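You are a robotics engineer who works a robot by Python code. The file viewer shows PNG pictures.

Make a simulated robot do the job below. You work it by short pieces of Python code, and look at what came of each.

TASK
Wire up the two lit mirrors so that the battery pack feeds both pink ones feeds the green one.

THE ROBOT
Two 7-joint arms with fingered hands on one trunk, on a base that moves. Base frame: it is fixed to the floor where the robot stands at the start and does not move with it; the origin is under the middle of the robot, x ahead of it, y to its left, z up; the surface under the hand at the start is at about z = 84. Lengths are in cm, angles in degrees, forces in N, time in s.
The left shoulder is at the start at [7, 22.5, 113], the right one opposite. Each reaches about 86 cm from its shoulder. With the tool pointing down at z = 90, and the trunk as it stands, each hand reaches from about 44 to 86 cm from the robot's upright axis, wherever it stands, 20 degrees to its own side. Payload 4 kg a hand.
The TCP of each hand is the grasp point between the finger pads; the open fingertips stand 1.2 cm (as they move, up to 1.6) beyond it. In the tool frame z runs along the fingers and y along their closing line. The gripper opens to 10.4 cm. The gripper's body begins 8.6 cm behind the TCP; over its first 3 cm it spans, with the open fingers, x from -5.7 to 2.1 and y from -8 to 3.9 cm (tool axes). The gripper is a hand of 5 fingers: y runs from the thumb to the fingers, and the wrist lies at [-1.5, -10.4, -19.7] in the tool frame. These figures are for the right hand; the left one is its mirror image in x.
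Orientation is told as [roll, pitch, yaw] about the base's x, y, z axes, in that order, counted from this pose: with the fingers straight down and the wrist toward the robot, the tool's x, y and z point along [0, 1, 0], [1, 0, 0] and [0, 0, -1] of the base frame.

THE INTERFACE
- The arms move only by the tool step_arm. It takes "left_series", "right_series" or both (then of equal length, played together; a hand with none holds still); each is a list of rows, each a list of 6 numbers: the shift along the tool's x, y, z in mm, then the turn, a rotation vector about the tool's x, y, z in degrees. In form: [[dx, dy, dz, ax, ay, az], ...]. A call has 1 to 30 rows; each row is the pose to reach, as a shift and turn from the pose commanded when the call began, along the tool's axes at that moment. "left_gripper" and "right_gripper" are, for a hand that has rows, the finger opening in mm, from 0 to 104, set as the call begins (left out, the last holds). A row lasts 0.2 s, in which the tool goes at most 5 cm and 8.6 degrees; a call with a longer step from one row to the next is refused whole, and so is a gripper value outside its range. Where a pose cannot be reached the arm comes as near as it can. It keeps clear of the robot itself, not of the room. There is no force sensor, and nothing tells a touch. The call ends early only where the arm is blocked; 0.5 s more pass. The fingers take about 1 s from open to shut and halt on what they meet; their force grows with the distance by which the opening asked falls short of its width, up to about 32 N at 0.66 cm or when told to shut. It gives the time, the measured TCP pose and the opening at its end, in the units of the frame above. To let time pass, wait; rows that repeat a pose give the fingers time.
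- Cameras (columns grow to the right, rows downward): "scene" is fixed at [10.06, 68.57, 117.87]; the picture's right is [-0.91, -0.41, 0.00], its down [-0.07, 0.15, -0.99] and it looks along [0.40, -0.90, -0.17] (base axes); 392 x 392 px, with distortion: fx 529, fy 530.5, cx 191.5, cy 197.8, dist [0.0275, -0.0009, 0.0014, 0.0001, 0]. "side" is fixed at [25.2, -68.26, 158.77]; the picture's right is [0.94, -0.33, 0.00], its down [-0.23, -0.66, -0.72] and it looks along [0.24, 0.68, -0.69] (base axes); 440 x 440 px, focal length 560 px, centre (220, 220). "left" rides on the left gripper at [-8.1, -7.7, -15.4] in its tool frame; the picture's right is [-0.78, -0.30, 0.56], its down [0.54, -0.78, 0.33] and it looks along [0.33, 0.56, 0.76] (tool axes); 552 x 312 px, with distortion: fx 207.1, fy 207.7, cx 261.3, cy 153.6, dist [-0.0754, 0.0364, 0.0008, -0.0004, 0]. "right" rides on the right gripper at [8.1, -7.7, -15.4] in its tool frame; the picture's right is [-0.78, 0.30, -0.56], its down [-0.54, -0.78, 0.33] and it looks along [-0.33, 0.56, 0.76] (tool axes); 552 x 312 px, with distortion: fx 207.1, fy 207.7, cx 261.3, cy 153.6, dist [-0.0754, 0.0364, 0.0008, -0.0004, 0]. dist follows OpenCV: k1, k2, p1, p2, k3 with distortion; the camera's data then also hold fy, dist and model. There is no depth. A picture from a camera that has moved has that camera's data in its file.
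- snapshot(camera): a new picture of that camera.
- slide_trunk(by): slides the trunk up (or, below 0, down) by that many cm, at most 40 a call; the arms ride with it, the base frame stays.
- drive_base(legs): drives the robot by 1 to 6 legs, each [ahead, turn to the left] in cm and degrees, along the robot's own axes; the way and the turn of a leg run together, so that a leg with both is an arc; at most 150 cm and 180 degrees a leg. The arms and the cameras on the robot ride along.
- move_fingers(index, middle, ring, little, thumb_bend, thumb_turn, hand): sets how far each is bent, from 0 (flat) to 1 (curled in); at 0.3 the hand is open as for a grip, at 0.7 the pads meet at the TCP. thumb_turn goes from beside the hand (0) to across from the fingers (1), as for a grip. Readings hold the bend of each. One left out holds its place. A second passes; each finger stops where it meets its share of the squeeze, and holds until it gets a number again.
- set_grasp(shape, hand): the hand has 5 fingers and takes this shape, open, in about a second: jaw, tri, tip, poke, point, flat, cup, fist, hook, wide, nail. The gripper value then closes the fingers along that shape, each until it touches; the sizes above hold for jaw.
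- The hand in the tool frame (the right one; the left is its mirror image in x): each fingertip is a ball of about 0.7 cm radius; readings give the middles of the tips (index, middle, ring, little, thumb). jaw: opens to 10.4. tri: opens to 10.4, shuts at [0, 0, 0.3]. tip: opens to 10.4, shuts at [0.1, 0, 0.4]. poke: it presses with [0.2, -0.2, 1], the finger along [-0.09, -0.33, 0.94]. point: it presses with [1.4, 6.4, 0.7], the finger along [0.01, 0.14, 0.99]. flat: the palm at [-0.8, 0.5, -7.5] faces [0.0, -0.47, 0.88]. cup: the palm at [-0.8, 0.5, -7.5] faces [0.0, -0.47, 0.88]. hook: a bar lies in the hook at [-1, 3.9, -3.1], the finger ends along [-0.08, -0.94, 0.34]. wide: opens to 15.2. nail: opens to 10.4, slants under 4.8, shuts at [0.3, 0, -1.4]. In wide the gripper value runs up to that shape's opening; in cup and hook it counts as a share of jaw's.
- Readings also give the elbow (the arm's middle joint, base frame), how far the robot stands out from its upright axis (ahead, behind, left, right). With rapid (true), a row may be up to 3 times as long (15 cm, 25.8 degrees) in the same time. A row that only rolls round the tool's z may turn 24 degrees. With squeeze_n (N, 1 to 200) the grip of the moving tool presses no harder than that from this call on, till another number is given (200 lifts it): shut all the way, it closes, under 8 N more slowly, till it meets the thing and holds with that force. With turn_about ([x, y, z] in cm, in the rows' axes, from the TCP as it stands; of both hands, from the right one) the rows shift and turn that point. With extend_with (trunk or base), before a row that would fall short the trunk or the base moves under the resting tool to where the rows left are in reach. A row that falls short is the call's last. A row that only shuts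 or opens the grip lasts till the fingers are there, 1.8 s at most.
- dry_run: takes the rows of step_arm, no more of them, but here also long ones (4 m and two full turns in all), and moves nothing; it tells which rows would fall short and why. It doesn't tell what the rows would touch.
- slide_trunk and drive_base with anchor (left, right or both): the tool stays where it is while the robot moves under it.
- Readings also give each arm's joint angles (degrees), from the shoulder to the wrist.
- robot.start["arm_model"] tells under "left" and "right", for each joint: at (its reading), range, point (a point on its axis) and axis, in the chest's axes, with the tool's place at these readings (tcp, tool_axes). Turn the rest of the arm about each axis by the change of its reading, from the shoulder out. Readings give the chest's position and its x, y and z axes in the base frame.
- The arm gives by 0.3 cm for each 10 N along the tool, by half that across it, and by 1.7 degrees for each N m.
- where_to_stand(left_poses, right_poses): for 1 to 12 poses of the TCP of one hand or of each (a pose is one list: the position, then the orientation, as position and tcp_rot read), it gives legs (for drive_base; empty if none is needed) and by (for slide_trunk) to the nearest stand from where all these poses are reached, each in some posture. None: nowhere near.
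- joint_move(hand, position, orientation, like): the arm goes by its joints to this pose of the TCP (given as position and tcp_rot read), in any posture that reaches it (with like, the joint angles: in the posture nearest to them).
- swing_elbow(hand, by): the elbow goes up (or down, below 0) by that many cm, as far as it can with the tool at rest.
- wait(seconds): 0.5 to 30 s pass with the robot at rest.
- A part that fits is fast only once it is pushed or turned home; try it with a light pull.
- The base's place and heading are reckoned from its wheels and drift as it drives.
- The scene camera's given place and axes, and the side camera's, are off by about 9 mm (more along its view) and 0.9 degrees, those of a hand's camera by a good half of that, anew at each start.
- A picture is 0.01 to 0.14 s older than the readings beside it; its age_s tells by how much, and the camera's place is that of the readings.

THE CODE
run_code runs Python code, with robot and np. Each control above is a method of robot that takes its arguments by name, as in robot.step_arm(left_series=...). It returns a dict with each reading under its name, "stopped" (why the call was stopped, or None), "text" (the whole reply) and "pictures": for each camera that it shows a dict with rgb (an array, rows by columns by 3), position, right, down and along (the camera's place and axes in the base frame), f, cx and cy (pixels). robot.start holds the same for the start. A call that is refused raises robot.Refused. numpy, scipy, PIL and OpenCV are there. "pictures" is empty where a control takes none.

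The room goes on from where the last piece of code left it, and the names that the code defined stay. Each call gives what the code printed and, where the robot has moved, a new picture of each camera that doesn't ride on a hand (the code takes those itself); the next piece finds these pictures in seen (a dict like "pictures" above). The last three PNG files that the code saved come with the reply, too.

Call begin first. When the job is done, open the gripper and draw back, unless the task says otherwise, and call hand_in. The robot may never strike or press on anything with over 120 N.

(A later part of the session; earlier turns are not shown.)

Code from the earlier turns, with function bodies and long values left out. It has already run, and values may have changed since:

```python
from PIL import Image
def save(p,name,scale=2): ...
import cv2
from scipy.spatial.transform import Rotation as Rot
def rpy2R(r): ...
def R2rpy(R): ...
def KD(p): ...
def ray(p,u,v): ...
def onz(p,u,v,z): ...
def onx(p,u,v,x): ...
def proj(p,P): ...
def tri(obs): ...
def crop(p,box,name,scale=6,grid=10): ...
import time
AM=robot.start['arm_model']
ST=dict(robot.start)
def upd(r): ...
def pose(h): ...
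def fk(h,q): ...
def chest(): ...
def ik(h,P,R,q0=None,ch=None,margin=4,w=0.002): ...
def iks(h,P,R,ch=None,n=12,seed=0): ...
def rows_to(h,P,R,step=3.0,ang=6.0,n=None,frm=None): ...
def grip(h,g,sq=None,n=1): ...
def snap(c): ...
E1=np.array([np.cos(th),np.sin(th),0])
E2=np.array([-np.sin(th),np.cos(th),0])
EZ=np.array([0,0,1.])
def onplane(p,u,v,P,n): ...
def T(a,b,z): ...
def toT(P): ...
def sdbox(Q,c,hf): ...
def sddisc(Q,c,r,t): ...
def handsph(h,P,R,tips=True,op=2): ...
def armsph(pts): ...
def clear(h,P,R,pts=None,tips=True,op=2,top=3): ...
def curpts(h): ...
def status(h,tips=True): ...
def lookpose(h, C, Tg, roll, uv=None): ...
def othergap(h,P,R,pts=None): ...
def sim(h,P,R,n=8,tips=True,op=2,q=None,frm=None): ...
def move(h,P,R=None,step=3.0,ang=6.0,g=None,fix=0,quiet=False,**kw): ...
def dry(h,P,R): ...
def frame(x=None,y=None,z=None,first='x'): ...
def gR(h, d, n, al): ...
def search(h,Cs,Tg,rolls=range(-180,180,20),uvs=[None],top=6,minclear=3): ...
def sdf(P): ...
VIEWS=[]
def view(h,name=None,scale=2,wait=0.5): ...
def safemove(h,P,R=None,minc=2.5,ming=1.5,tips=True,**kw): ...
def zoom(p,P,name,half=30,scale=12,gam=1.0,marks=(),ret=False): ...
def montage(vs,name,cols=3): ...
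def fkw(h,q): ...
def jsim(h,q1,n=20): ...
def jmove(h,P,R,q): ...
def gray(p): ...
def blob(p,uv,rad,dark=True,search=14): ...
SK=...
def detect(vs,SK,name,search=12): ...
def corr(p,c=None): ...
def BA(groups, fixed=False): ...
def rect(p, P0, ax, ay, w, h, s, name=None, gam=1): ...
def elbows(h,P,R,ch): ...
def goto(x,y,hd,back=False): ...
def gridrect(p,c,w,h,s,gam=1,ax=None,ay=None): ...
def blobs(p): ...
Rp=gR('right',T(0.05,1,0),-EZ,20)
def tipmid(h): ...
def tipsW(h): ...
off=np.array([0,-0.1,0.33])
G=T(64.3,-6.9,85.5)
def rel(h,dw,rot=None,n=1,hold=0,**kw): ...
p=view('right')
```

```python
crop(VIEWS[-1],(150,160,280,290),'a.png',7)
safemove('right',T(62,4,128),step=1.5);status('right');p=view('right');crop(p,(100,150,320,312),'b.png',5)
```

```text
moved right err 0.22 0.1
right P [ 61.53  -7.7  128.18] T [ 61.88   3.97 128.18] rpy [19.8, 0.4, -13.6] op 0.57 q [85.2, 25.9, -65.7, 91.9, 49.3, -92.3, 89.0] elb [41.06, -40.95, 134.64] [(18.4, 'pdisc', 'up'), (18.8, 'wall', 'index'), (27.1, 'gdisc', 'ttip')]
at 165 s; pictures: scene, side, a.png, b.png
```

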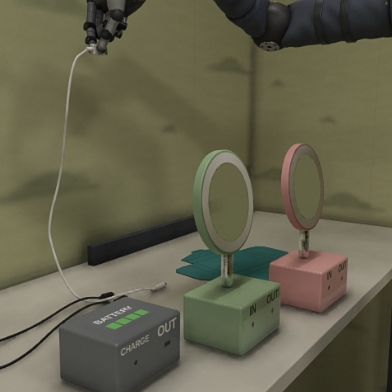

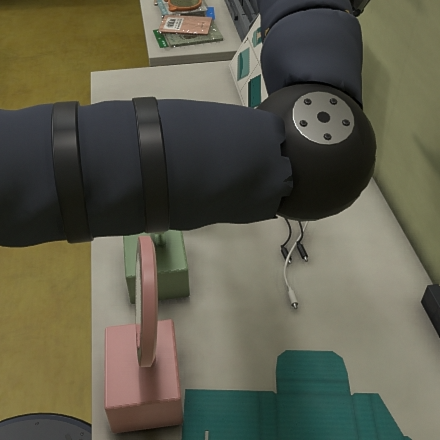

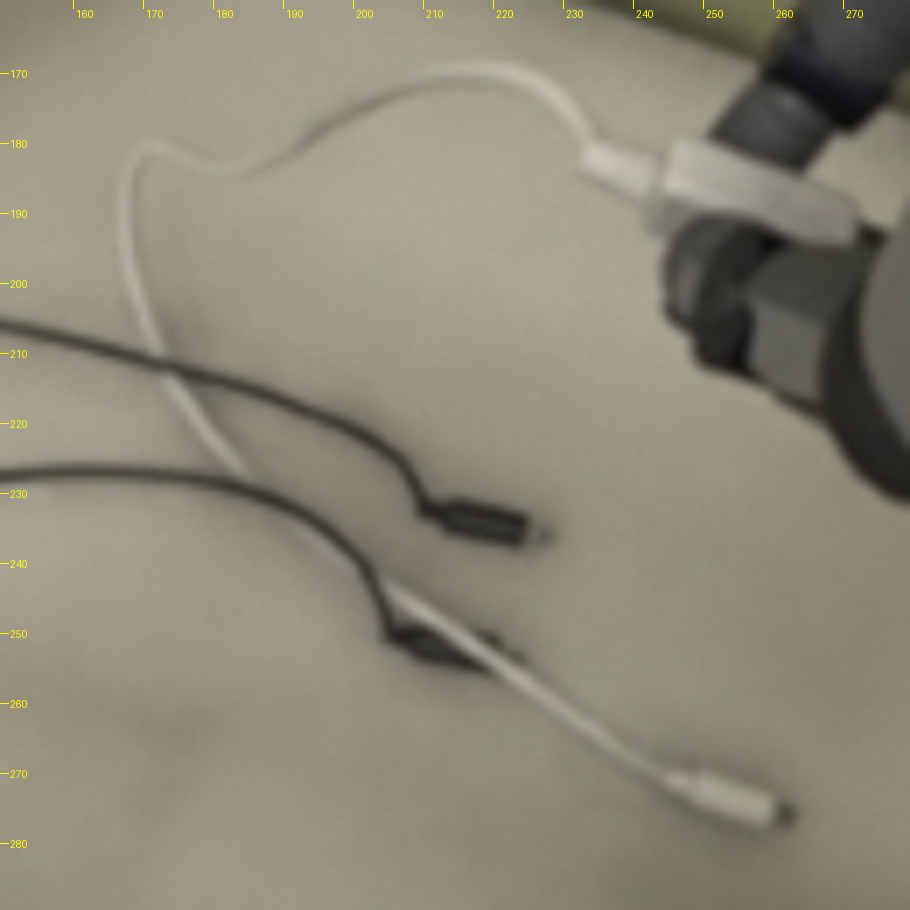

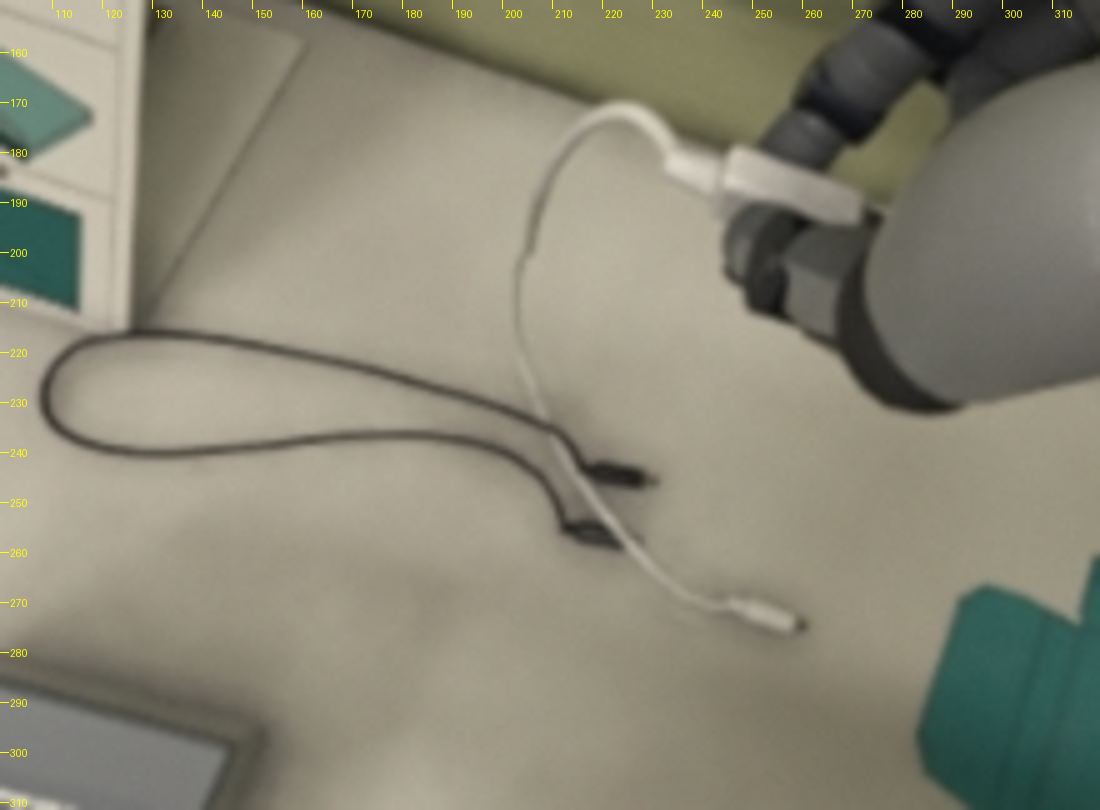

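```python
print(ST['trunk travel left (down, up)'])
upd(robot.slide_trunk(by=7));status('right')
safemove('right',T(60,0,146),gR('right',T(-0.2,1,0),-EZ,20),step=1.5);status('right');p=view('right','a.png')
```

```text
[-85.9, 8.1]
right P [ 61.61  -7.63 135.14] T [ 61.95   4.05 135.14] rpy [19.8, 0.4, -13.7] op 0.57 q [85.3, 26.0, -66.0, 92.0, 49.3, -92.1, 89.1] elb [40.91, -40.65, 141.48] [(18.8, 'wall', 'index'), (25.0, 'pdisc', 'up'), (31.5, 'gdisc', 'ttip')]
moved right err 0.27 0.4
right P [ 58.74 -11.43 145.98] T [ 59.84  -0.22 145.98] rpy [20.0, -0.3, 0.7] op 0.57 q [94.1, 31.8, -58.3, 92.3, 64.7, -93.7, 71.2] elb [40.17, -44.28, 146.53] [(20.5, 'wall', 'little'), (28.0, 'pdisc', 'up'), (38.6, 'gdisc', 'ttip')]
at 169 s; pictures: scene, side, a.png
```

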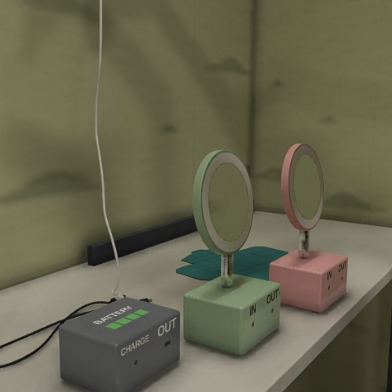

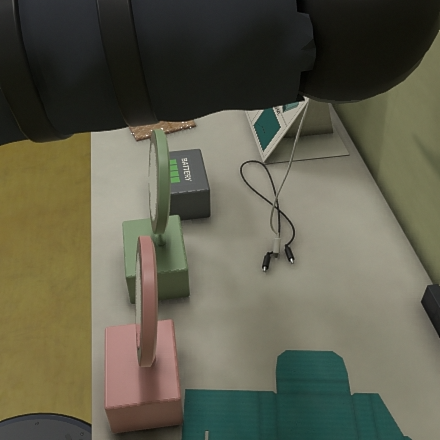

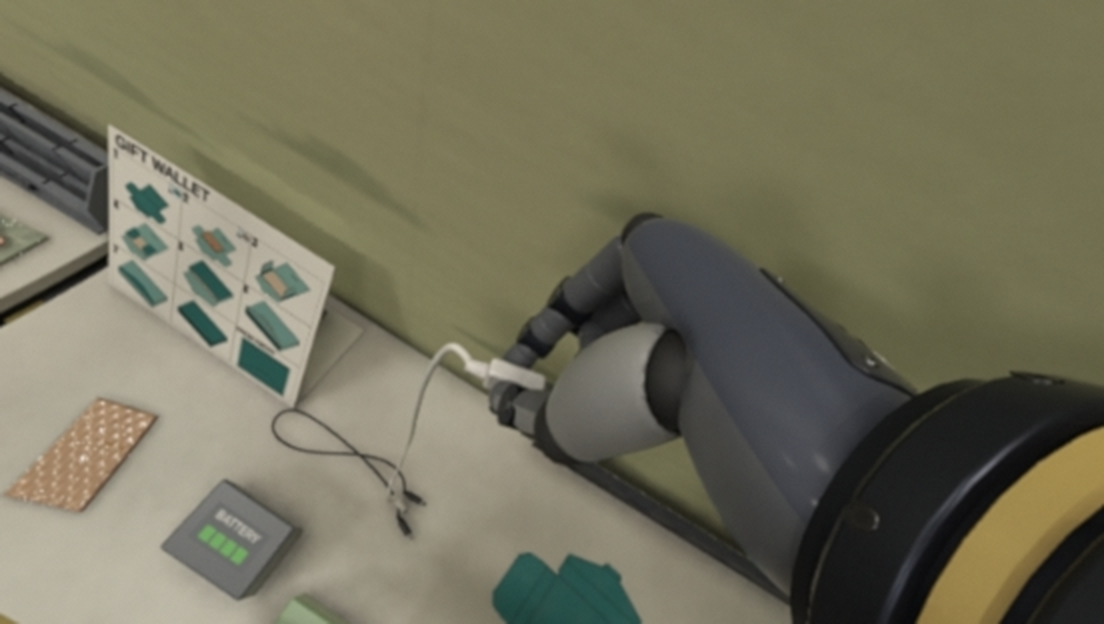

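```python
safemove('right',T(59,-2,158),gR('right',T(-0.2,1,0),T(.35,0,-1),20),step=1.5);status('right')
upd(robot.wait(seconds=2));save(snap('scene'),'a.png')
Rt=gR('right',T(0.1,1,0),T(.5,0,-1),20)
print(sim('right',T(55,-38,158),Rt))
```

```text
moved right err 0.13 0.3
right P [ 57.55 -12.94 158.1 ] T [ 58.96  -1.93 158.1 ] rpy [19.8, -19.1, 0.7] op 0.57 q [104.0, 32.3, -55.0, 96.3, 57.5, -95.0, 68.2] elb [38.92, -44.89, 151.68] [(22.3, 'wall', 'little'), (29.5, 'pdisc', 'up'), (41.0, 'gdisc', 'up')]
{'err': np.float64(0.0), 'worst': (16.7, 'rwall', 'elbow', np.float64(1.0)), 'og': 38.1, 'q': array([ 99.,  90., -40., 119.,  77., -90.,  54.]), 'elb': array([ 17., -67., 145.])}
at 176 s; pictures: scene, side, a.png
```

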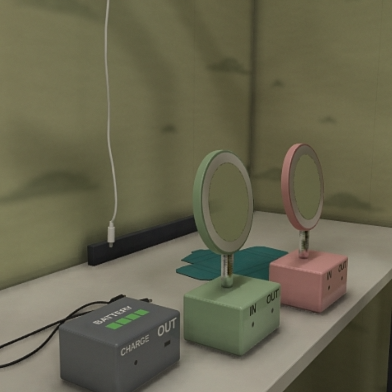

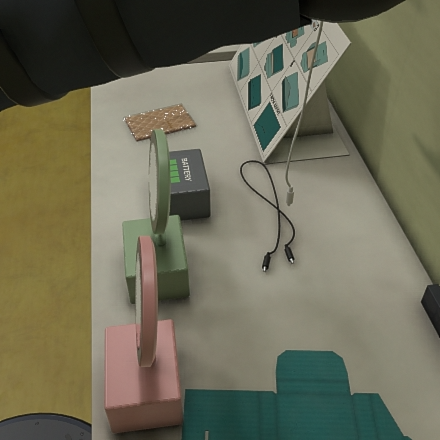

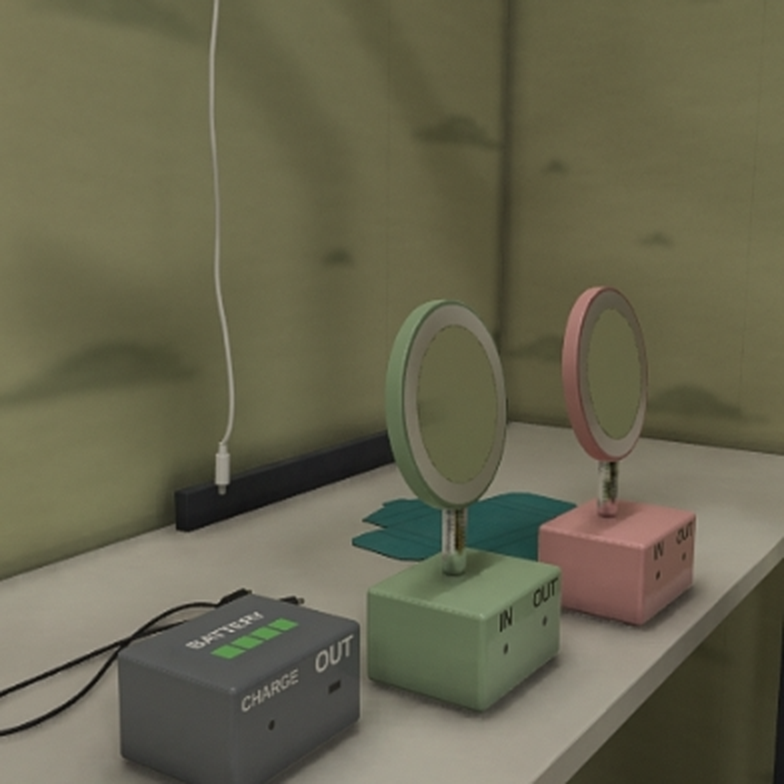

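```python
upd(robot.drive_base(legs=[[0,-30]]));upd(robot.wait(seconds=2));status('right');status('left')
P,R=pose('right');safemove('right',T(toT(P)[0],-46,158),step=1.5);status('right');upd(robot.wait(seconds=2))
```

```text
right P [ 49.62 -44.53 158.11] T [ 57.09 -34.44 158.11] rpy [20.0, -19.0, -30.4] op 0.57 q [103.9, 32.3, -54.9, 96.1, 57.6, -95.0, 68.1] elb [17.52, -61.81, 151.16] [(21.3, 'rwall', 'elbow'), (25.2, 'wall', 'index'), (38.2, 'pdisc', 'up')]
left P [ 54.18  -1.54 140.45] T [ 53.51   8.64 140.45] rpy [-15.0, -24.8, -22.9] op 0.85 q [51.7, 89.0, -31.3, 127.0, 75.8, -47.9, 43.6] elb [23.56, 35.27, 143.92] [(28.2, 'wall', 'little'), (30.6, 'gdisc', 'ttip'), (35.3, 'stand', 'ttip')]
moved right err 0.11 0.0
right P [ 47.56 -55.86 158.03] T [ 57.18 -45.96 158.03] rpy [20.0, -19.0, -30.4] op 0.57 q [99.6, 44.7, -49.1, 93.1, 62.2, -89.8, 54.0] elb [12.01, -66.55, 148.89] [(16.0, 'rwall', 'elbow'), (25.1, 'wall', 'index'), (39.0, 'pdisc', 'up')]
at 187 s; pictures: scene, side
```

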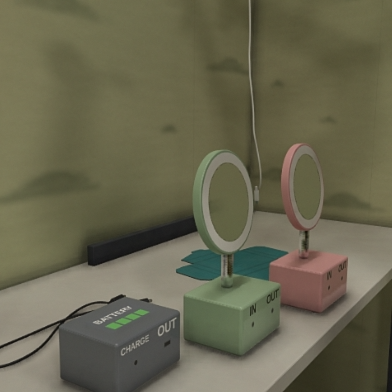

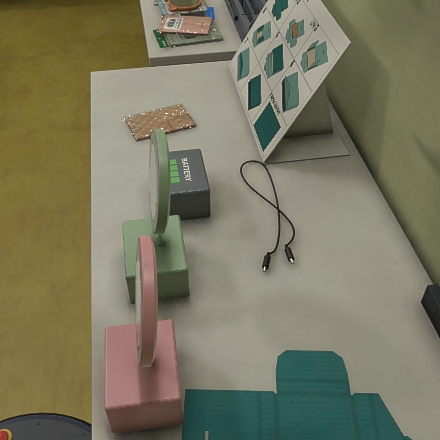

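```python
upd(robot.drive_base(legs=[[-45,0]]));upd(robot.wait(seconds=2));status('right');status('left');print(toT(ST['chest position']),ST['robot x, y, heading'])
def CH(a,b,hd,z): return (T(a,b,z),Rot.from_euler('z',hd-10.8,degrees=True).as_matrix())
def best(h,P,R,ch,n=6):
    rg=np.array(AM[h]['range']);b=None
    seeds=[[60,50,-85,100,0,-60,80],[60,50,-85,100,60,-60,20],[30,30,-40,100,-60,-60,60],[80,30,-100,90,30,-80,120],[30,50,-50,100,60,-60,-60],[70,70,-100,100,-60,-60,140]][:n]
    for s in seeds:
        q,e,pts=ik(h,P,R,s,ch)
        m=min((q-rg[:,0]).min(),(rg[:,1]-q).min())
        if e<.1 and (b is None or m>b[0]): b=(round(m),q.round(0).astype(int).tolist(),toT(pts[3]).round(0).tolist())
    return b
RI={h:gR(h,E1,-EZ,50) for h in ['left','right']}
for st in [(-25,0,0,120),(-25,0,20,120),(-30,15,0,120),(-30,25,0,120),(-35,25,-10,110),(-35,10,0,110)]:
    print(st,'R batt',best('right',SK['bOUT']-2.8*E1,RI['right'],CH(*st)),'\n     R gIN',best('right',SK['gIN']-2.8*E1,RI['right'],CH(*st)))
for st in [(-30,0,0,120),(-30,0,-20,120),(-35,-10,0,120),(-35,-20,0,120),(-40,-20,0,110)]:
    print(st,'L pIN',best('left',SK['pIN']-2.8*E1,RI['left'],CH(*st)),'\n     L pOUT',best('left',SK['pOUT']-2.8*E1,RI['left'],CH(*st)))
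```

```text
right P [  4.48 -42.03 157.9 ] T [ 12.28 -40.45 157.9 ] rpy [19.9, -18.9, -30.4] op 0.57 q [99.6, 44.6, -49.1, 93.2, 62.2, -89.9, 54.1] elb [-30.88, -52.38, 149.04] [(21.7, 'rwall', 'elbow'), (52.0, 'pdisc', 'ttip'), (63.4, 'gdisc', 'ttip')]
left P [ 11.24  12.32 140.54] T [  8.73  14.21 140.54] rpy [-14.9, -24.8, -23.1] op 0.85 q [51.7, 89.0, -31.3, 127.0, 75.8, -47.9, 43.6] elb [-19.55, 49.16, 143.83] [(38.4, 'gdisc', 'itip'), (45.7, 'pdisc', 'itip'), (51.1, 'gstem', 'itip')]
[-45.13  -8.91 143.41] [-45.67, -0.51, -18.5]
(-25, 0, 0, 120) R batt None 
     R gIN (4, [28, -19, -57, 75, -48, -111, 148], [-3.0, -10.0, 93.0])
(-25, 0, 20, 120) R batt (4, [43, -18, -45, 53, -40, -111, 160], [6.0, -0.0, 98.0]) 
     R gIN (6, [12, -17, -29, 94, -71, -104, 135], [-7.0, -6.0, 90.0])
(-30, 15, 0, 120) R batt (10, [52, -13, -68, 55, -16, -103, 161], [2.0, 2.0, 101.0]) 
     R gIN (9, [81, 9, -117, 92, 38, -106, -160], [9.0, -11.0, 114.0])
(-30, 25, 0, 120) R batt (11, [46, 3, -63, 75, -18, -104, 155], [1.0, 2.0, 98.0]) 
     R gIN (16, [11, -7, -18, 103, -54, -82, 117], [-15.0, 7.0, 88.0])
(-35, 25, -10, 110) R batt (12, [68, -11, -74, 56, 1, -98, 154], [-1.0, 4.0, 98.0]) 
     R gIN (16, [35, -7, -33, 90, -40, -95, 117], [-11.0, 3.0, 84.0])
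(-35, 10, 0, 110) R batt None 
     R gIN (4, [44, -7, -47, 83, -35, -111, 134], [-5.0, -7.0, 87.0])
(-30, 0, 0, 120) L pIN None 
     L pOUT None
(-30, 0, -20, 120) L pIN (4, [81, -10, -119, 67, 59, -111, -151], [11.0, 1.0, 114.0]) 
     L pOUT None
(-35, -10, 0, 120) L pIN (6, [48, -16, -69, 59, -20, -109, 161], [-4.0, 1.0, 100.0]) 
     L pOUT None
(-35, -20, 0, 120) L pIN (8, [80, 0, -115, 80, 39, -105, -164], [4.0, 1.0, 113.0]) 
     L pOUT (5, [44, -11, -65, 68, -24, -110, 157], [-5.0, -5.0, 98.0])
(-40, -20, 0, 110) L pIN (4, [50, -5, -52, 78, -27, -111, 140], [-7.0, -2.0, 90.0]) 
     L pOUT (4, [55, -14, -58, 65, -22, -111, 148], [-6.0, -7.0, 93.0])
at 195 s; pictures: scene, side
```

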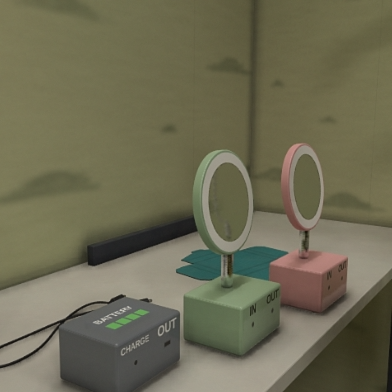

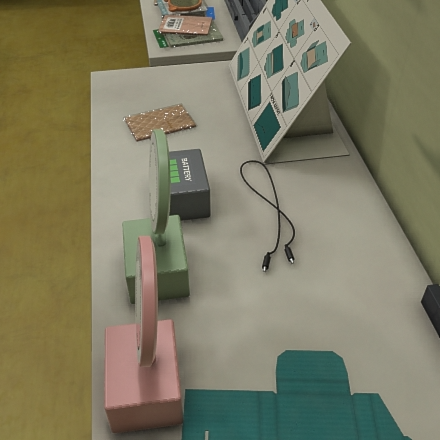

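```python
def RIr(h,al,roll):
    # roll>0: thumb goes up
    s=1 if h=='right' else -1
    n=-EZ*np.cos(np.radians(roll))+s*E2*np.sin(np.radians(roll))
    R=gR(h,E1,n,al)
    return R
print(toT(RIr('left',50,45)@np.array([1.5,-10.4,-19.7])),toT(RIr('right',50,45)@np.array([-1.5,-10.4,-19.7])))
for st in [(-28,40,-10,120),(-28,40,-10,130),(-25,45,-10,125),(-22,35,0,130),(-28,50,-20,125)]:
    print(st,'R batt',best('right',SK['bOUT']-2.8*E1,RI['right'],CH(*st)))
    for roll in [-60,-30,0,30]:
        P,R=lookpose('left',T(27,36,90),SK['bOUT'],roll,(440,150))
        print('    obs',roll,toT(P),clear('left',P,R)[:2],best('left',P,R,CH(*st),3))
ch=(np.zeros(3),np.eye(3))
for th_ in range(-60,181,30):
    n=np.array([np.cos(np.radians(th_)),np.sin(np.radians(th_)),0])
    print(th_,[best('left',np.array(P),gR('left',-EZ,n,50),ch) for P in [(50,0,-40),(50,20,-40)]])
```

```text
[-16.06   0.79  15.5 ] [-16.06  -0.79  15.5 ]
(-28, 40, -10, 120) R batt (21, [42, 13, -59, 85, -17, -94, 146], [-4.0, 7.0, 97.0])
    obs -60 [36.04 26.31 76.12] [(-12.0, 'table', 'little'), (5.8, 'bbox', 'kn1')] (29, [43, 17, -81, 62, 135, 22, 11], [6.0, 65.0, 97.0])
    obs -30 [41.28 29.02 79.25] [(-6.9, 'table', 'palm'), (3.8, 'bbox', 'itip')] (34, [33, 11, -49, 54, 74, 12, 17], [2.0, 62.0, 93.0])
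    obs 0 [44.6  30.32 84.88] [(-4.6, 'table', 'wrist'), (2.0, 'bbox', 'ttip')] (38, [42, 15, -61, 51, 61, 26, 16], [6.0, 64.0, 97.0])
    obs 30 [45.12 29.87 91.52] [(-0.9, 'table', 'wrist'), (2.0, 'bbox', 'ttip')] (41, [47, 18, -66, 54, 51, 33, 3], [8.0, 65.0, 99.0])
(-28, 40, -10, 130) R batt (14, [20, -9, -24, 70, -54, -66, 134], [-11.0, 20.0, 100.0])
    obs -60 [36.04 26.31 76.12] [(-12.0, 'table', 'little'), (5.8, 'bbox', 'kn1')] (15, [36, -5, -53, 17, 28, 21, 90], [2.0, 53.0, 104.0])
    obs -30 [41.28 29.02 79.25] [(-6.9, 'table', 'palm'), (3.8, 'bbox', 'itip')] None
    obs 0 [44.6  30.32 84.88] [(-4.6, 'table', 'wrist'), (2.0, 'bbox', 'ttip')] None
    obs 30 [45.12 29.87 91.52] [(-0.9, 'table', 'wrist'), (2.0, 'bbox', 'ttip')] None
(-25, 45, -10, 125) R batt (19, [38, 22, -62, 89, -16, -89, 153], [-4.0, 8.0, 101.0])
    obs -60 [36.04 26.31 76.12] [(-12.0, 'table', 'little'), (5.8, 'bbox', 'kn1')] (25, [30, 2, -57, 47, 105, 13, 13], [3.0, 62.0, 97.0])
    obs -30 [41.28 29.02 79.25] [(-6.9, 'table', 'palm'), (3.8, 'bbox', 'itip')] (25, [36, 2, -61, 39, 70, 24, 28], [6.0, 62.0, 99.0])
    obs 0 [44.6  30.32 84.88] [(-4.6, 'table', 'wrist'), (2.0, 'bbox', 'ttip')] (27, [40, 4, -62, 38, 55, 34, 18], [8.0, 63.0, 100.0])
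    obs 30 [45.12 29.87 91.52] [(-0.9, 'table', 'wrist'), (2.0, 'bbox', 'ttip')] (32, [44, 9, -68, 45, 51, 40, 0], [10.0, 65.0, 102.0])
(-22, 35, 0, 130) R batt (18, [6, -5, -23, 90, -57, -75, 135], [-10.0, 16.0, 98.0])
    obs -60 [36.04 26.31 76.12] [(-12.0, 'table', 'little'), (5.8, 'bbox', 'kn1')] (27, [33, 4, -76, 39, 69, 18, 63], [3.0, 58.0, 103.0])
    obs -30 [41.28 29.02 79.25] [(-6.9, 'table', 'palm'), (3.8, 'bbox', 'itip')] (22, [38, -1, -81, 25, 59, 35, 54], [6.0, 55.0, 104.0])
    obs 0 [44.6  30.32 84.88] [(-4.6, 'table', 'wrist'), (2.0, 'bbox', 'ttip')] (19, [42, -1, -82, 21, 54, 47, 37], [7.0, 55.0, 106.0])
    obs 30 [45.12 29.87 91.52] [(-0.9, 'table', 'wrist'), (2.0, 'bbox', 'ttip')] (29, [45, 6, -80, 34, 46, 51, 12], [8.0, 59.0, 107.0])
(-28, 50, -20, 125) R batt (27, [43, 10, -60, 71, -17, -75, 145], [-9.0, 15.0, 102.0])
    obs -60 [36.04 26.31 76.12] [(-12.0, 'table', 'little'), (5.8, 'bbox', 'kn1')] (25, [31, 2, -49, 42, 101, 15, 17], [3.0, 62.0, 97.0])
    obs -30 [41.28 29.02 79.25] [(-6.9, 'table', 'palm'), (3.8, 'bbox', 'itip')] (27, [38, 4, -57, 33, 74, 27, 27], [6.0, 62.0, 100.0])
    obs 0 [44.6  30.32 84.88] [(-4.6, 'table', 'wrist'), (2.0, 'bbox', 'ttip')] (30, [43, 7, -63, 33, 65, 37, 16], [9.0, 63.0, 101.0])
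    obs 30 [45.12 29.87 91.52] [(-0.9, 'table', 'wrist'), (2.0, 'bbox', 'ttip')] (34, [43, 11, -59, 41, 49, 39, -1], [10.0, 65.0, 102.0])
-60 [(52, [65, 29, -95, 77, -51, 52, 38], [27.0, 43.0, -13.0]), (46, [64, 49, -92, 74, -44, 69, 19], [18.0, 51.0, -10.0])]
-30 [(48, [49, 36, -78, 96, 85, -34, -92], [20.0, 45.0, -18.0]), (50, [57, 60, -89, 94, -49, 37, 42], [12.0, 53.0, -10.0])]
0 [(37, [22, 24, -51, 107, 28, -49, -49], [13.0, 38.0, -28.0]), (35, [66, 63, -106, 109, 32, -9, -20], [12.0, 54.0, -7.0])]
30 [(37, [35, 22, -74, 107, -5, -67, 8], [19.0, 37.0, -25.0]), (27, [66, 56, -110, 117, -6, -46, 38], [16.0, 53.0, -9.0])]
60 [(27, [25, 4, -63, 96, -25, -88, 17], [17.0, 27.0, -29.0]), (29, [60, 43, -103, 115, 1, -80, 51], [20.0, 48.0, -13.0])]
90 [(14, [74, -8, -116, 76, 41, -101, 82], [34.0, 23.0, -10.0]), (21, [81, 22, -125, 103, 33, -94, 87], [31.0, 40.0, -6.0])]
120 [(4, [67, -16, -106, 50, 47, -111, 87], [33.0, 18.0, -12.0]), (8, [75, 17, -113, 86, 48, -107, 94], [31.0, 37.0, -9.0])]
150 [None, (4, [75, 11, -111, 65, 67, -111, 105], [33.0, 34.0, -9.0])]
180 [None, (4, [76, 6, -119, 43, 92, -111, 114], [34.0, 31.0, -9.0])]
at 195 s; pictures: none, as the robot has not moved
```

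```python
c,C=chest()
safemove('right',c+C@[55,-18,12],C@gR('right',[0,1,0],[.6,0,-1],20),step=1.5);status('right')
o=search('left',[c+C@[35,45,5]],T(-45,85,0),uvs=[(420,150),(400,60),(420,250)],top=3)
```

```text
moved right err 0.25 0.1
right P [  0.6  -34.97 155.49] T [  7.14 -34.24 155.49] rpy [20.1, -31.0, -18.6] op 0.57 q [90.0, 52.0, -44.0, 116.0, 61.6, -79.4, 58.3] elb [-33.99, -54.31, 144.78] [(19.0, 'rwall', 'elbow'), (50.4, 'pdisc', 'ttip'), (60.3, 'gdisc', 'ttip')]
22 [  1.54  31.16 148.4 ] (420, 250) -180 [  9.79  40.41 133.75] [ 15.02  18.54 -26.63] {'err': np.float64(0.0), 'worst': (39.4, 'gdisc', 'itip', np.float64(0.2)), 'og': 43.8, 'q': array([ 46.,  97., -29., 101.,  87., -86.,  -9.]), 'elb': array([-23.,  50., 147.])} (48.7, 'gdisc', 'index') 52
25 [  1.54  31.16 148.4 ] (420, 250) 160 [  8.11  43.68 135.43] [20.86 12.47 -6.84] {'err': np.float64(0.0), 'worst': (40.1, 'gdisc', 'itip', np.float64(0.2)), 'og': 43.4, 'q': array([ 43., 109., -32., 107.,  82., -79.,  11.]), 'elb': array([-27.,  50., 152.])} (53.3, 'gdisc', 'index') 55
27 [  1.54  31.16 148.4 ] (420, 250) -160 [ 10.14  36.71 132.17] [  7.15  22.26 -47.61] {'err': np.float64(0.0), 'worst': (38.8, 'gdisc', 'itip', np.float64(0.2)), 'og': 44.1, 'q': array([ 53.,  87., -32.,  96.,  91., -95., -24.]), 'elb': array([-19.,  49., 143.])} (45.0, 'gdisc', 'index') 57
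at 199 s; pictures: scene, side
```

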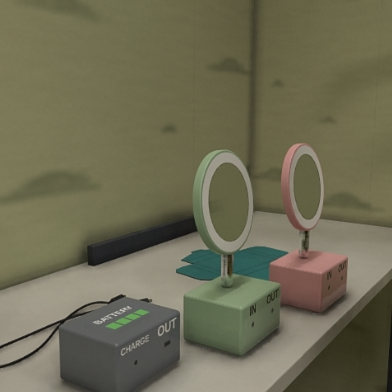

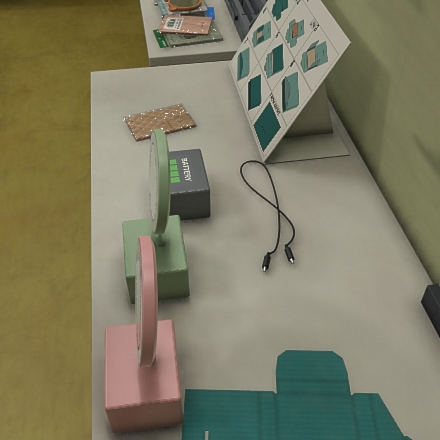

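```python
PL0=pose('left')
safemove('left',o[0][4],o[0][5]);p=view('left')
im=cv2.resize(np.ascontiguousarray(p['rgb']).astype(np.uint8),None,fx=2,fy=2,interpolation=cv2.INTER_CUBIC)
for a in [0,-40,-80]:
    for b in [0,40,80,120,160]:
        u,v=proj(corr(p),T(a,b,0))[0];cv2.circle(im,(int(u*2),int(v*2)),3,(255,0,0),-1);cv2.putText(im,f'{a},{b}',(int(u*2),int(v*2)),0,.4,(255,255,255))
Image.fromarray(im).save('a.png')
```

```text
moved left err 0.39 0.2
at 204 s; pictures: scene, side, a.png
```

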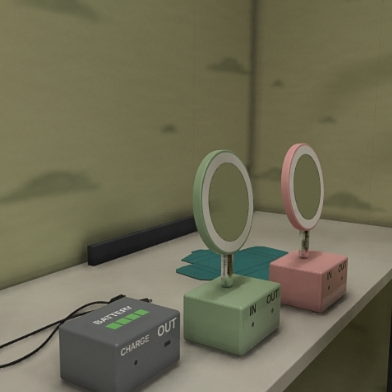

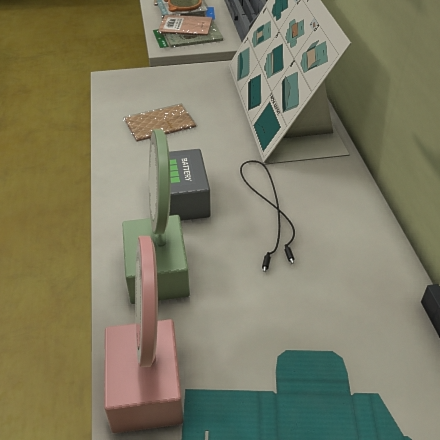

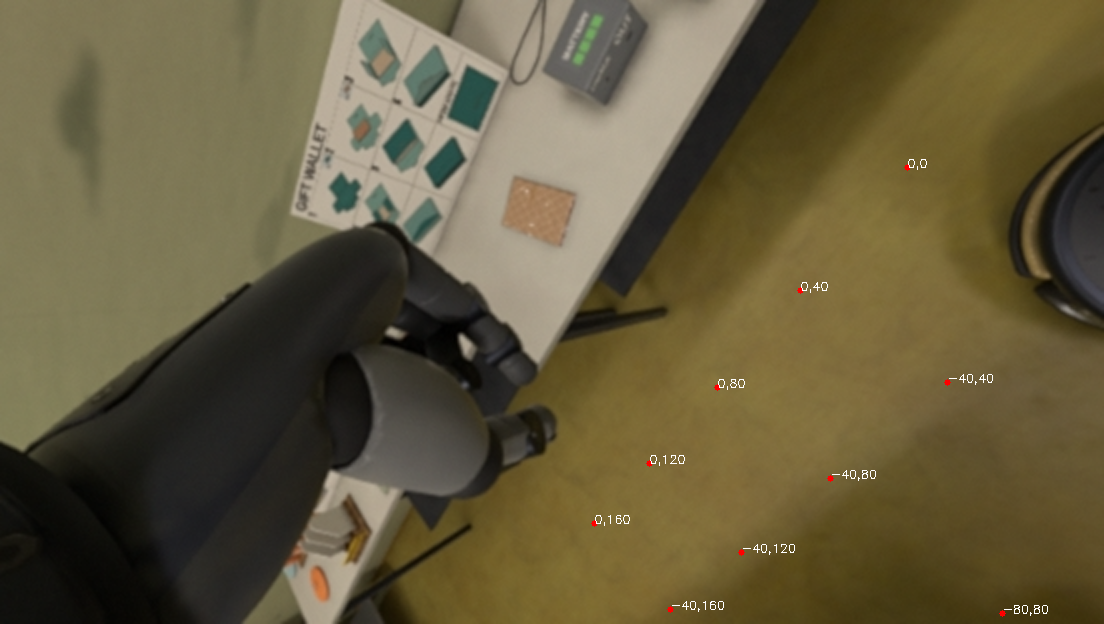

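```python
safemove('left',*PL0)
W=T(-44,52,0);goto(W[0],W[1],-10.8-15);upd(robot.wait(seconds=3));status('right');status('left');print(toT(ST['chest position']))
```

```text
moved left err 0.58 0.4
[[0, 96.98171883819222], [61.063469458017295, 0], [0, -104.28171883819222]] [-36.4, 59.57, -25.5] [-36.61, 59.57, 143.4]
right P [  5.33  19.53 155.4 ] T [  1.58  20.18 155.4 ] rpy [20.0, -30.9, -25.6] op 0.57 q [90.0, 52.0, -43.8, 116.0, 61.8, -79.5, 58.2] elb [-31.8, 4.53, 144.72] [(55.6, 'gdisc', 'itip'), (62.6, 'pdisc', 'little'), (68.6, 'gstem', 'itip')]
left P [ 21.15  65.24 140.7 ] T [  8.55  68.05 140.7 ] rpy [-15.0, -24.7, -30.3] op 0.85 q [49.9, 90.0, -28.8, 127.5, 77.2, -48.0, 43.3] elb [-4.44, 105.63, 144.13] [(57.7, 'table', 'ttip'), (69.0, 'bbox', 'itip'), (70.3, 'gdisc', 'itip')]
[-47.13  51.64 143.4 ]
at 225 s; pictures: scene, side
```

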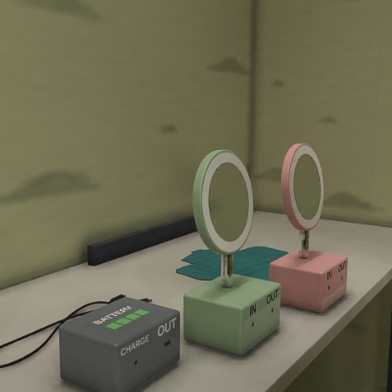

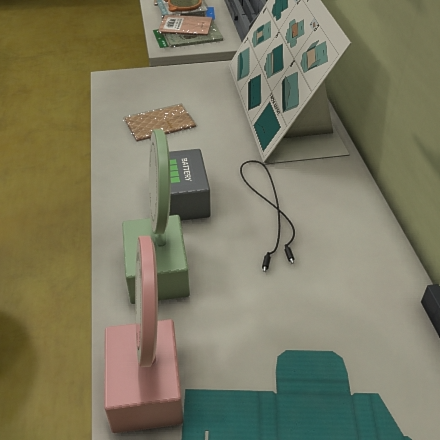

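```python
def B(x,y,z): c,C=chest();return c+C@np.array([x,y,z],float)
def Bd(x,y,z): return chest()[1]@np.array([x,y,z],float)
def toB(P): c,C=chest();return (np.array(P)-c)@C
safemove('right',B(56,0,27),gR('right',Bd(0,1,0),Bd(1,0,-.6),20),step=1.5);status('right')
nL=Bd(np.cos(.3),np.sin(.3),0);RgL=gR('left',-EZ,nL,50)
print(sim('left',B(50,22,-25),RgL))
```

```text
moved right err 0.2 0.2
right P [ 13.77  35.38 170.56] T [  6.9   37.33 170.56] rpy [20.4, -59.1, -25.9] op 0.47 q [105.2, 22.1, -54.0, 106.0, 27.9, -78.9, 67.4] elb [-17.79, 13.45, 152.71] [(61.7, 'gdisc', 'elbow'), (64.1, 'pdisc', 'elbow'), (72.1, 'gstem', 'elbow')]
{'err': np.float64(0.0), 'worst': (37.6, 'table', 'itip', np.float64(1.0)), 'og': 28.7, 'q': array([ 40.,  69., -53., 130.,  46., -45., -22.]), 'elb': array([  1., 100., 134.])}
at 231 s; pictures: scene, side
```

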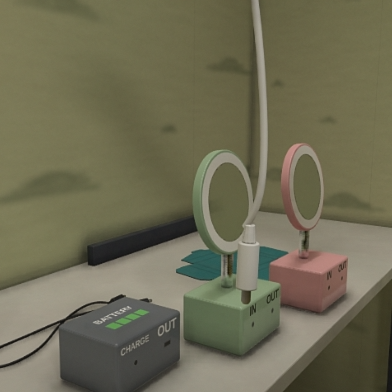

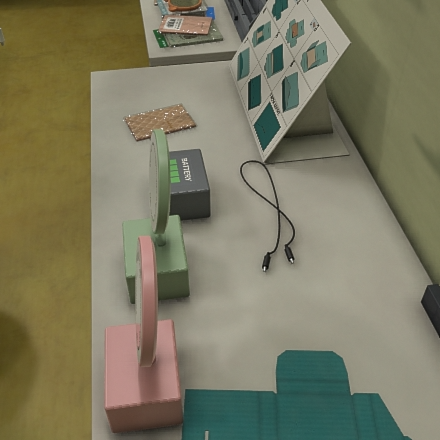

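```python
RgL=gR('left',-EZ,nL,45)
safemove('left',B(50,22,-25),RgL);status('left')
grip('left',30)
safemove('left',B(48,12,-37),RgL);status('left');upd(robot.wait(seconds=2));h0=view('left','a.png');s0=snap('scene')
safemove('left',B(45,-1,-37),RgL);status('left');h1=view('left','b.png');s1=snap('scene')
```

```text
moved left err 0.18 0.2
left P [ 17.91  57.91 118.38] T [  6.74  60.24 118.38] rpy [44.8, -0.1, -98.4] op 0.85 q [36.0, 69.6, -51.7, 131.9, 36.2, -43.2, -18.3] elb [0.39, 100.39, 133.59] [(37.6, 'table', 'itip'), (50.9, 'bbox', 'itip'), (56.4, 'gdisc', 'ring')]
moved left err 0.26 0.5
left P [ 11.87  49.38 106.33] T [  2.41  50.73 106.33] rpy [45.4, 0.1, -98.8] op 2.8 q [23.4, 46.3, -59.6, 122.9, 4.8, -47.9, -11.2] elb [-1.32, 92.79, 121.46] [(30.3, 'table', 'itip'), (42.6, 'bbox', 'itip'), (49.1, 'gdisc', 'little')]
moved left err 0.14 0.3
left P [  3.58  39.21 106.24] T [ -3.83  39.19 106.24] rpy [44.8, 0.0, -98.3] op 2.8 q [22.4, 23.3, -65.5, 118.9, -7.7, -64.3, -11.5] elb [-4.21, 81.37, 115.06] [(34.9, 'table', 'itip'), (43.9, 'bbox', 'itip'), (46.0, 'gdisc', 'little')]
at 245 s; pictures: scene, side, a.png, b.png
```

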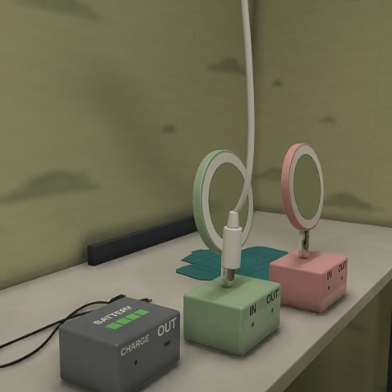

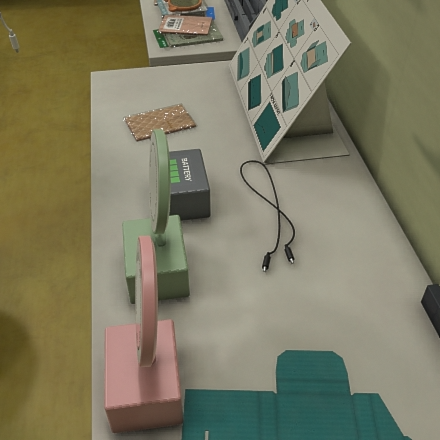

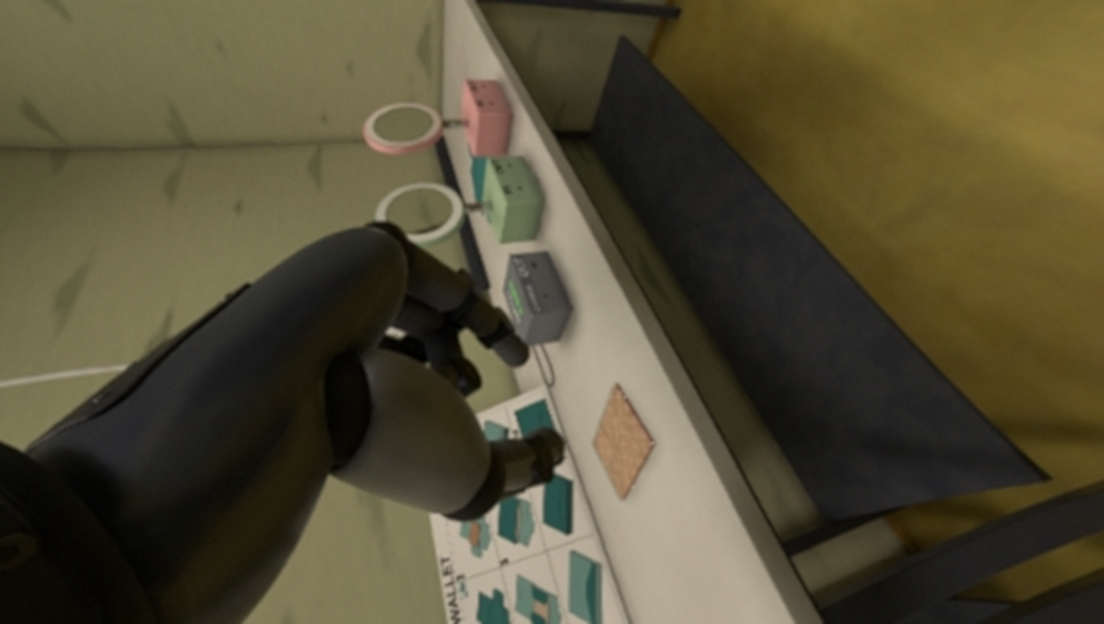

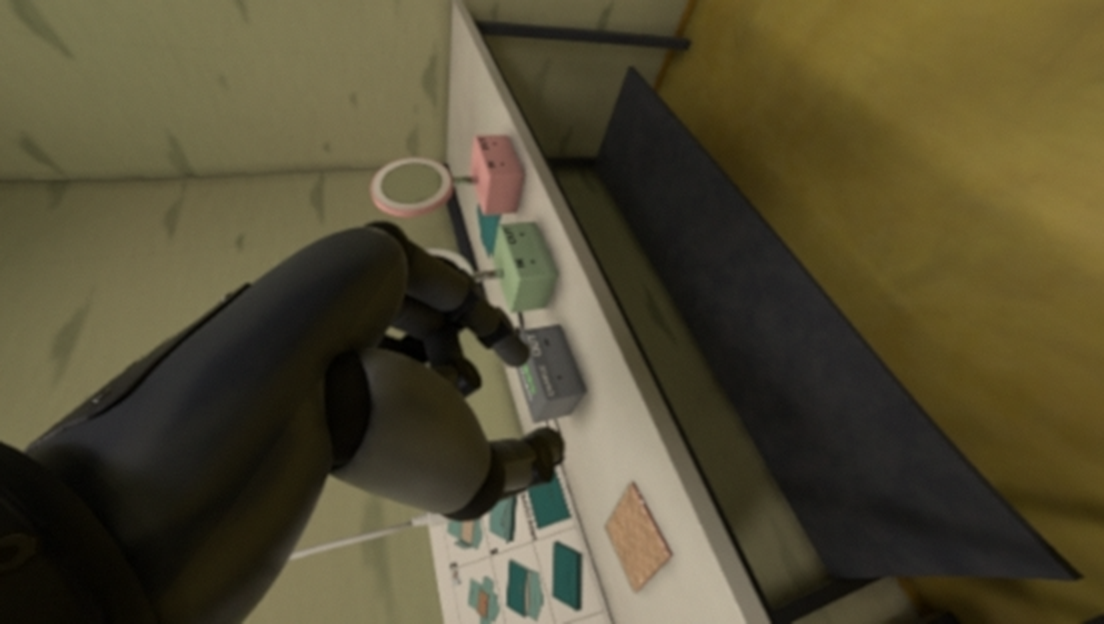

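```python
safemove('left',B(47,6,-29),RgL);status('left');status('right')
ims=[]
for i in range(8):
    upd(robot.wait(seconds=0.6));ims.append({'rgb':snap('scene')['rgb'][170:320,190:290]})
montage(ims,'a.png',8)
h0=view('left','b.png')
```

```text
moved left err 0.19 0.2
left P [  8.27  44.51 114.52] T [ -0.22  45.27 114.52] rpy [45.2, 0.1, -98.4] op 2.8 q [30.0, 34.7, -57.7, 131.5, 9.0, -69.8, -14.8] elb [0.35, 85.97, 119.5] [(38.2, 'table', 'itip'), (45.9, 'bbox', 'itip'), (47.9, 'gdisc', 'itip')]
right P [ 13.74  35.48 170.54] T [  6.85  37.43 170.54] rpy [20.5, -59.3, -26.0] op 0.53 q [105.1, 22.1, -54.0, 106.1, 27.8, -78.8, 67.5] elb [-17.85, 13.19, 152.6] [(61.8, 'gdisc', 'elbow'), (64.2, 'pdisc', 'elbow'), (72.2, 'gstem', 'elbow')]
at 254 s; pictures: scene, side, a.png, b.png
```

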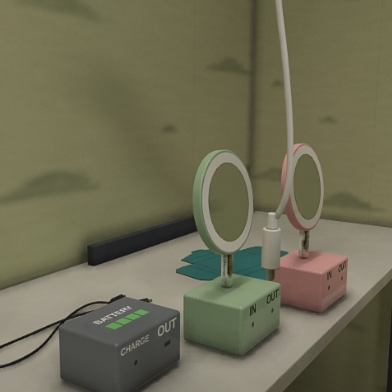

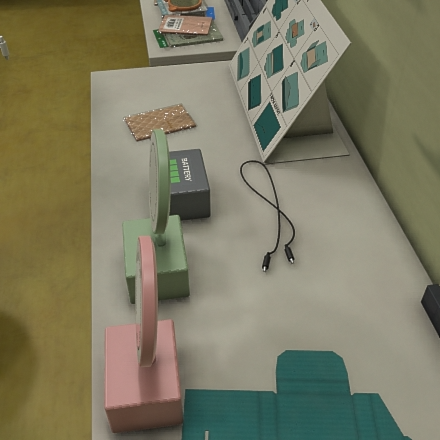

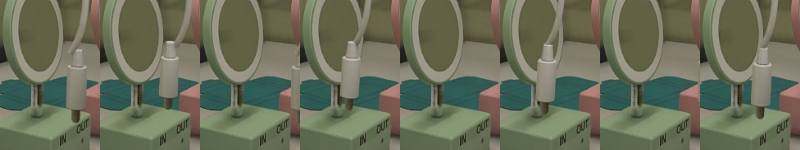

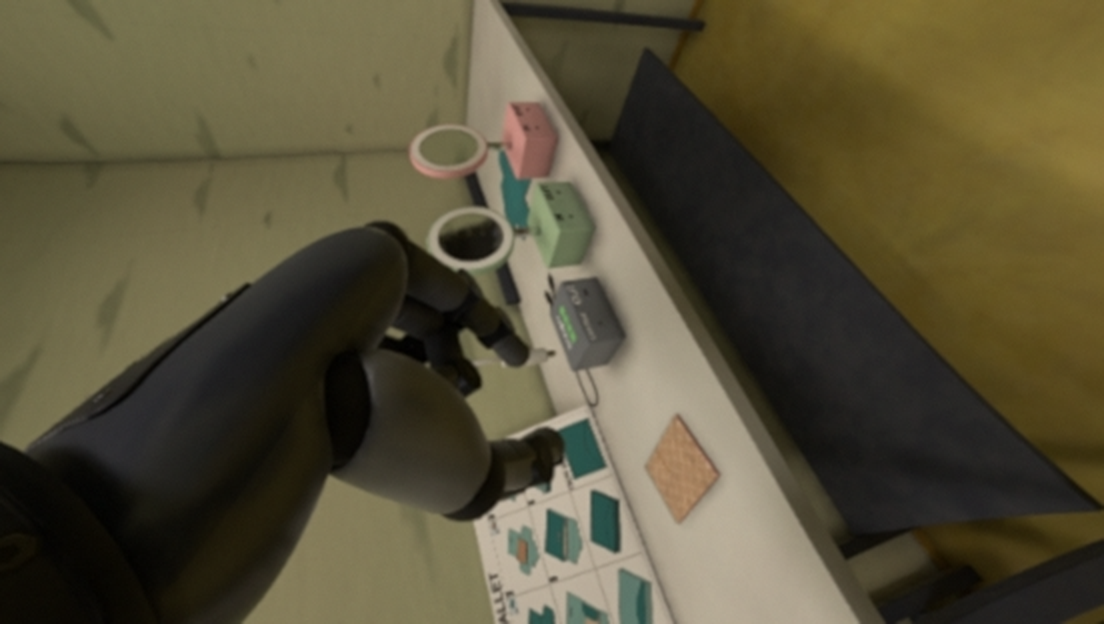

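```python
upd(robot.wait(seconds=30))
ims=[]
for i in range(8):
    upd(robot.wait(seconds=0.5));ims.append({'rgb':snap('scene')['rgb'][170:320,190:340]})
montage(ims,'a.png',8);status('right')
```

```text
right P [ 13.94  35.36 170.57] T [  7.07  37.35 170.57] rpy [20.6, -59.2, -26.0] op 0.55 q [105.1, 22.1, -54.0, 106.0, 27.8, -78.8, 67.5] elb [-17.85, 13.19, 152.6] [(61.8, 'gdisc', 'elbow'), (64.1, 'pdisc', 'elbow'), (72.2, 'gstem', 'elbow')]
at 291 s; pictures: scene, side, a.png
```

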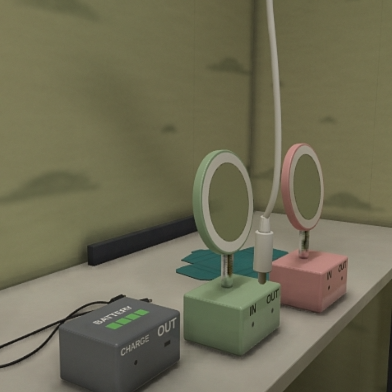

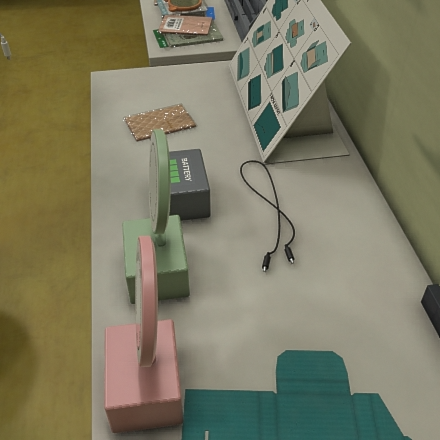

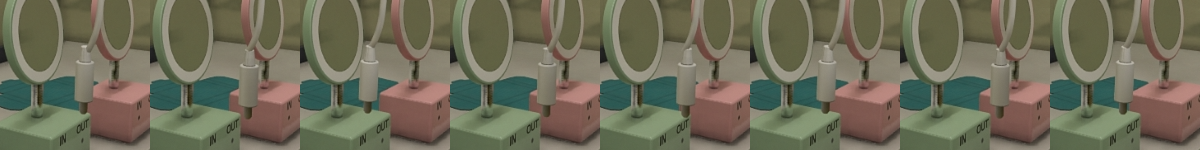

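```python
t0=time.time()
safemove('left',B(48,4,-27),RgL,step=1)
for i in range(3): upd(robot.wait(seconds=30))
print(time.time()-t0)
ims=[]
for i in range(4):
    upd(robot.wait(seconds=0.5));ims.append({'rgb':snap('scene')['rgb'][170:320,190:340]})
montage(ims,'a.png',8)
h0=view('left');crop(h0,(230,120,370,260),'b.png',6)
safemove('left',B(53,-4,-27),RgL,step=1);h1=view('left');crop(h1,(230,170,370,310),'c.png',6)
```

```text
moved left err 0.3 0.3
176.072979927063
moved left err 0.11 0.3
at 391 s; pictures: scene, side, a.png, b.png, c.png
```

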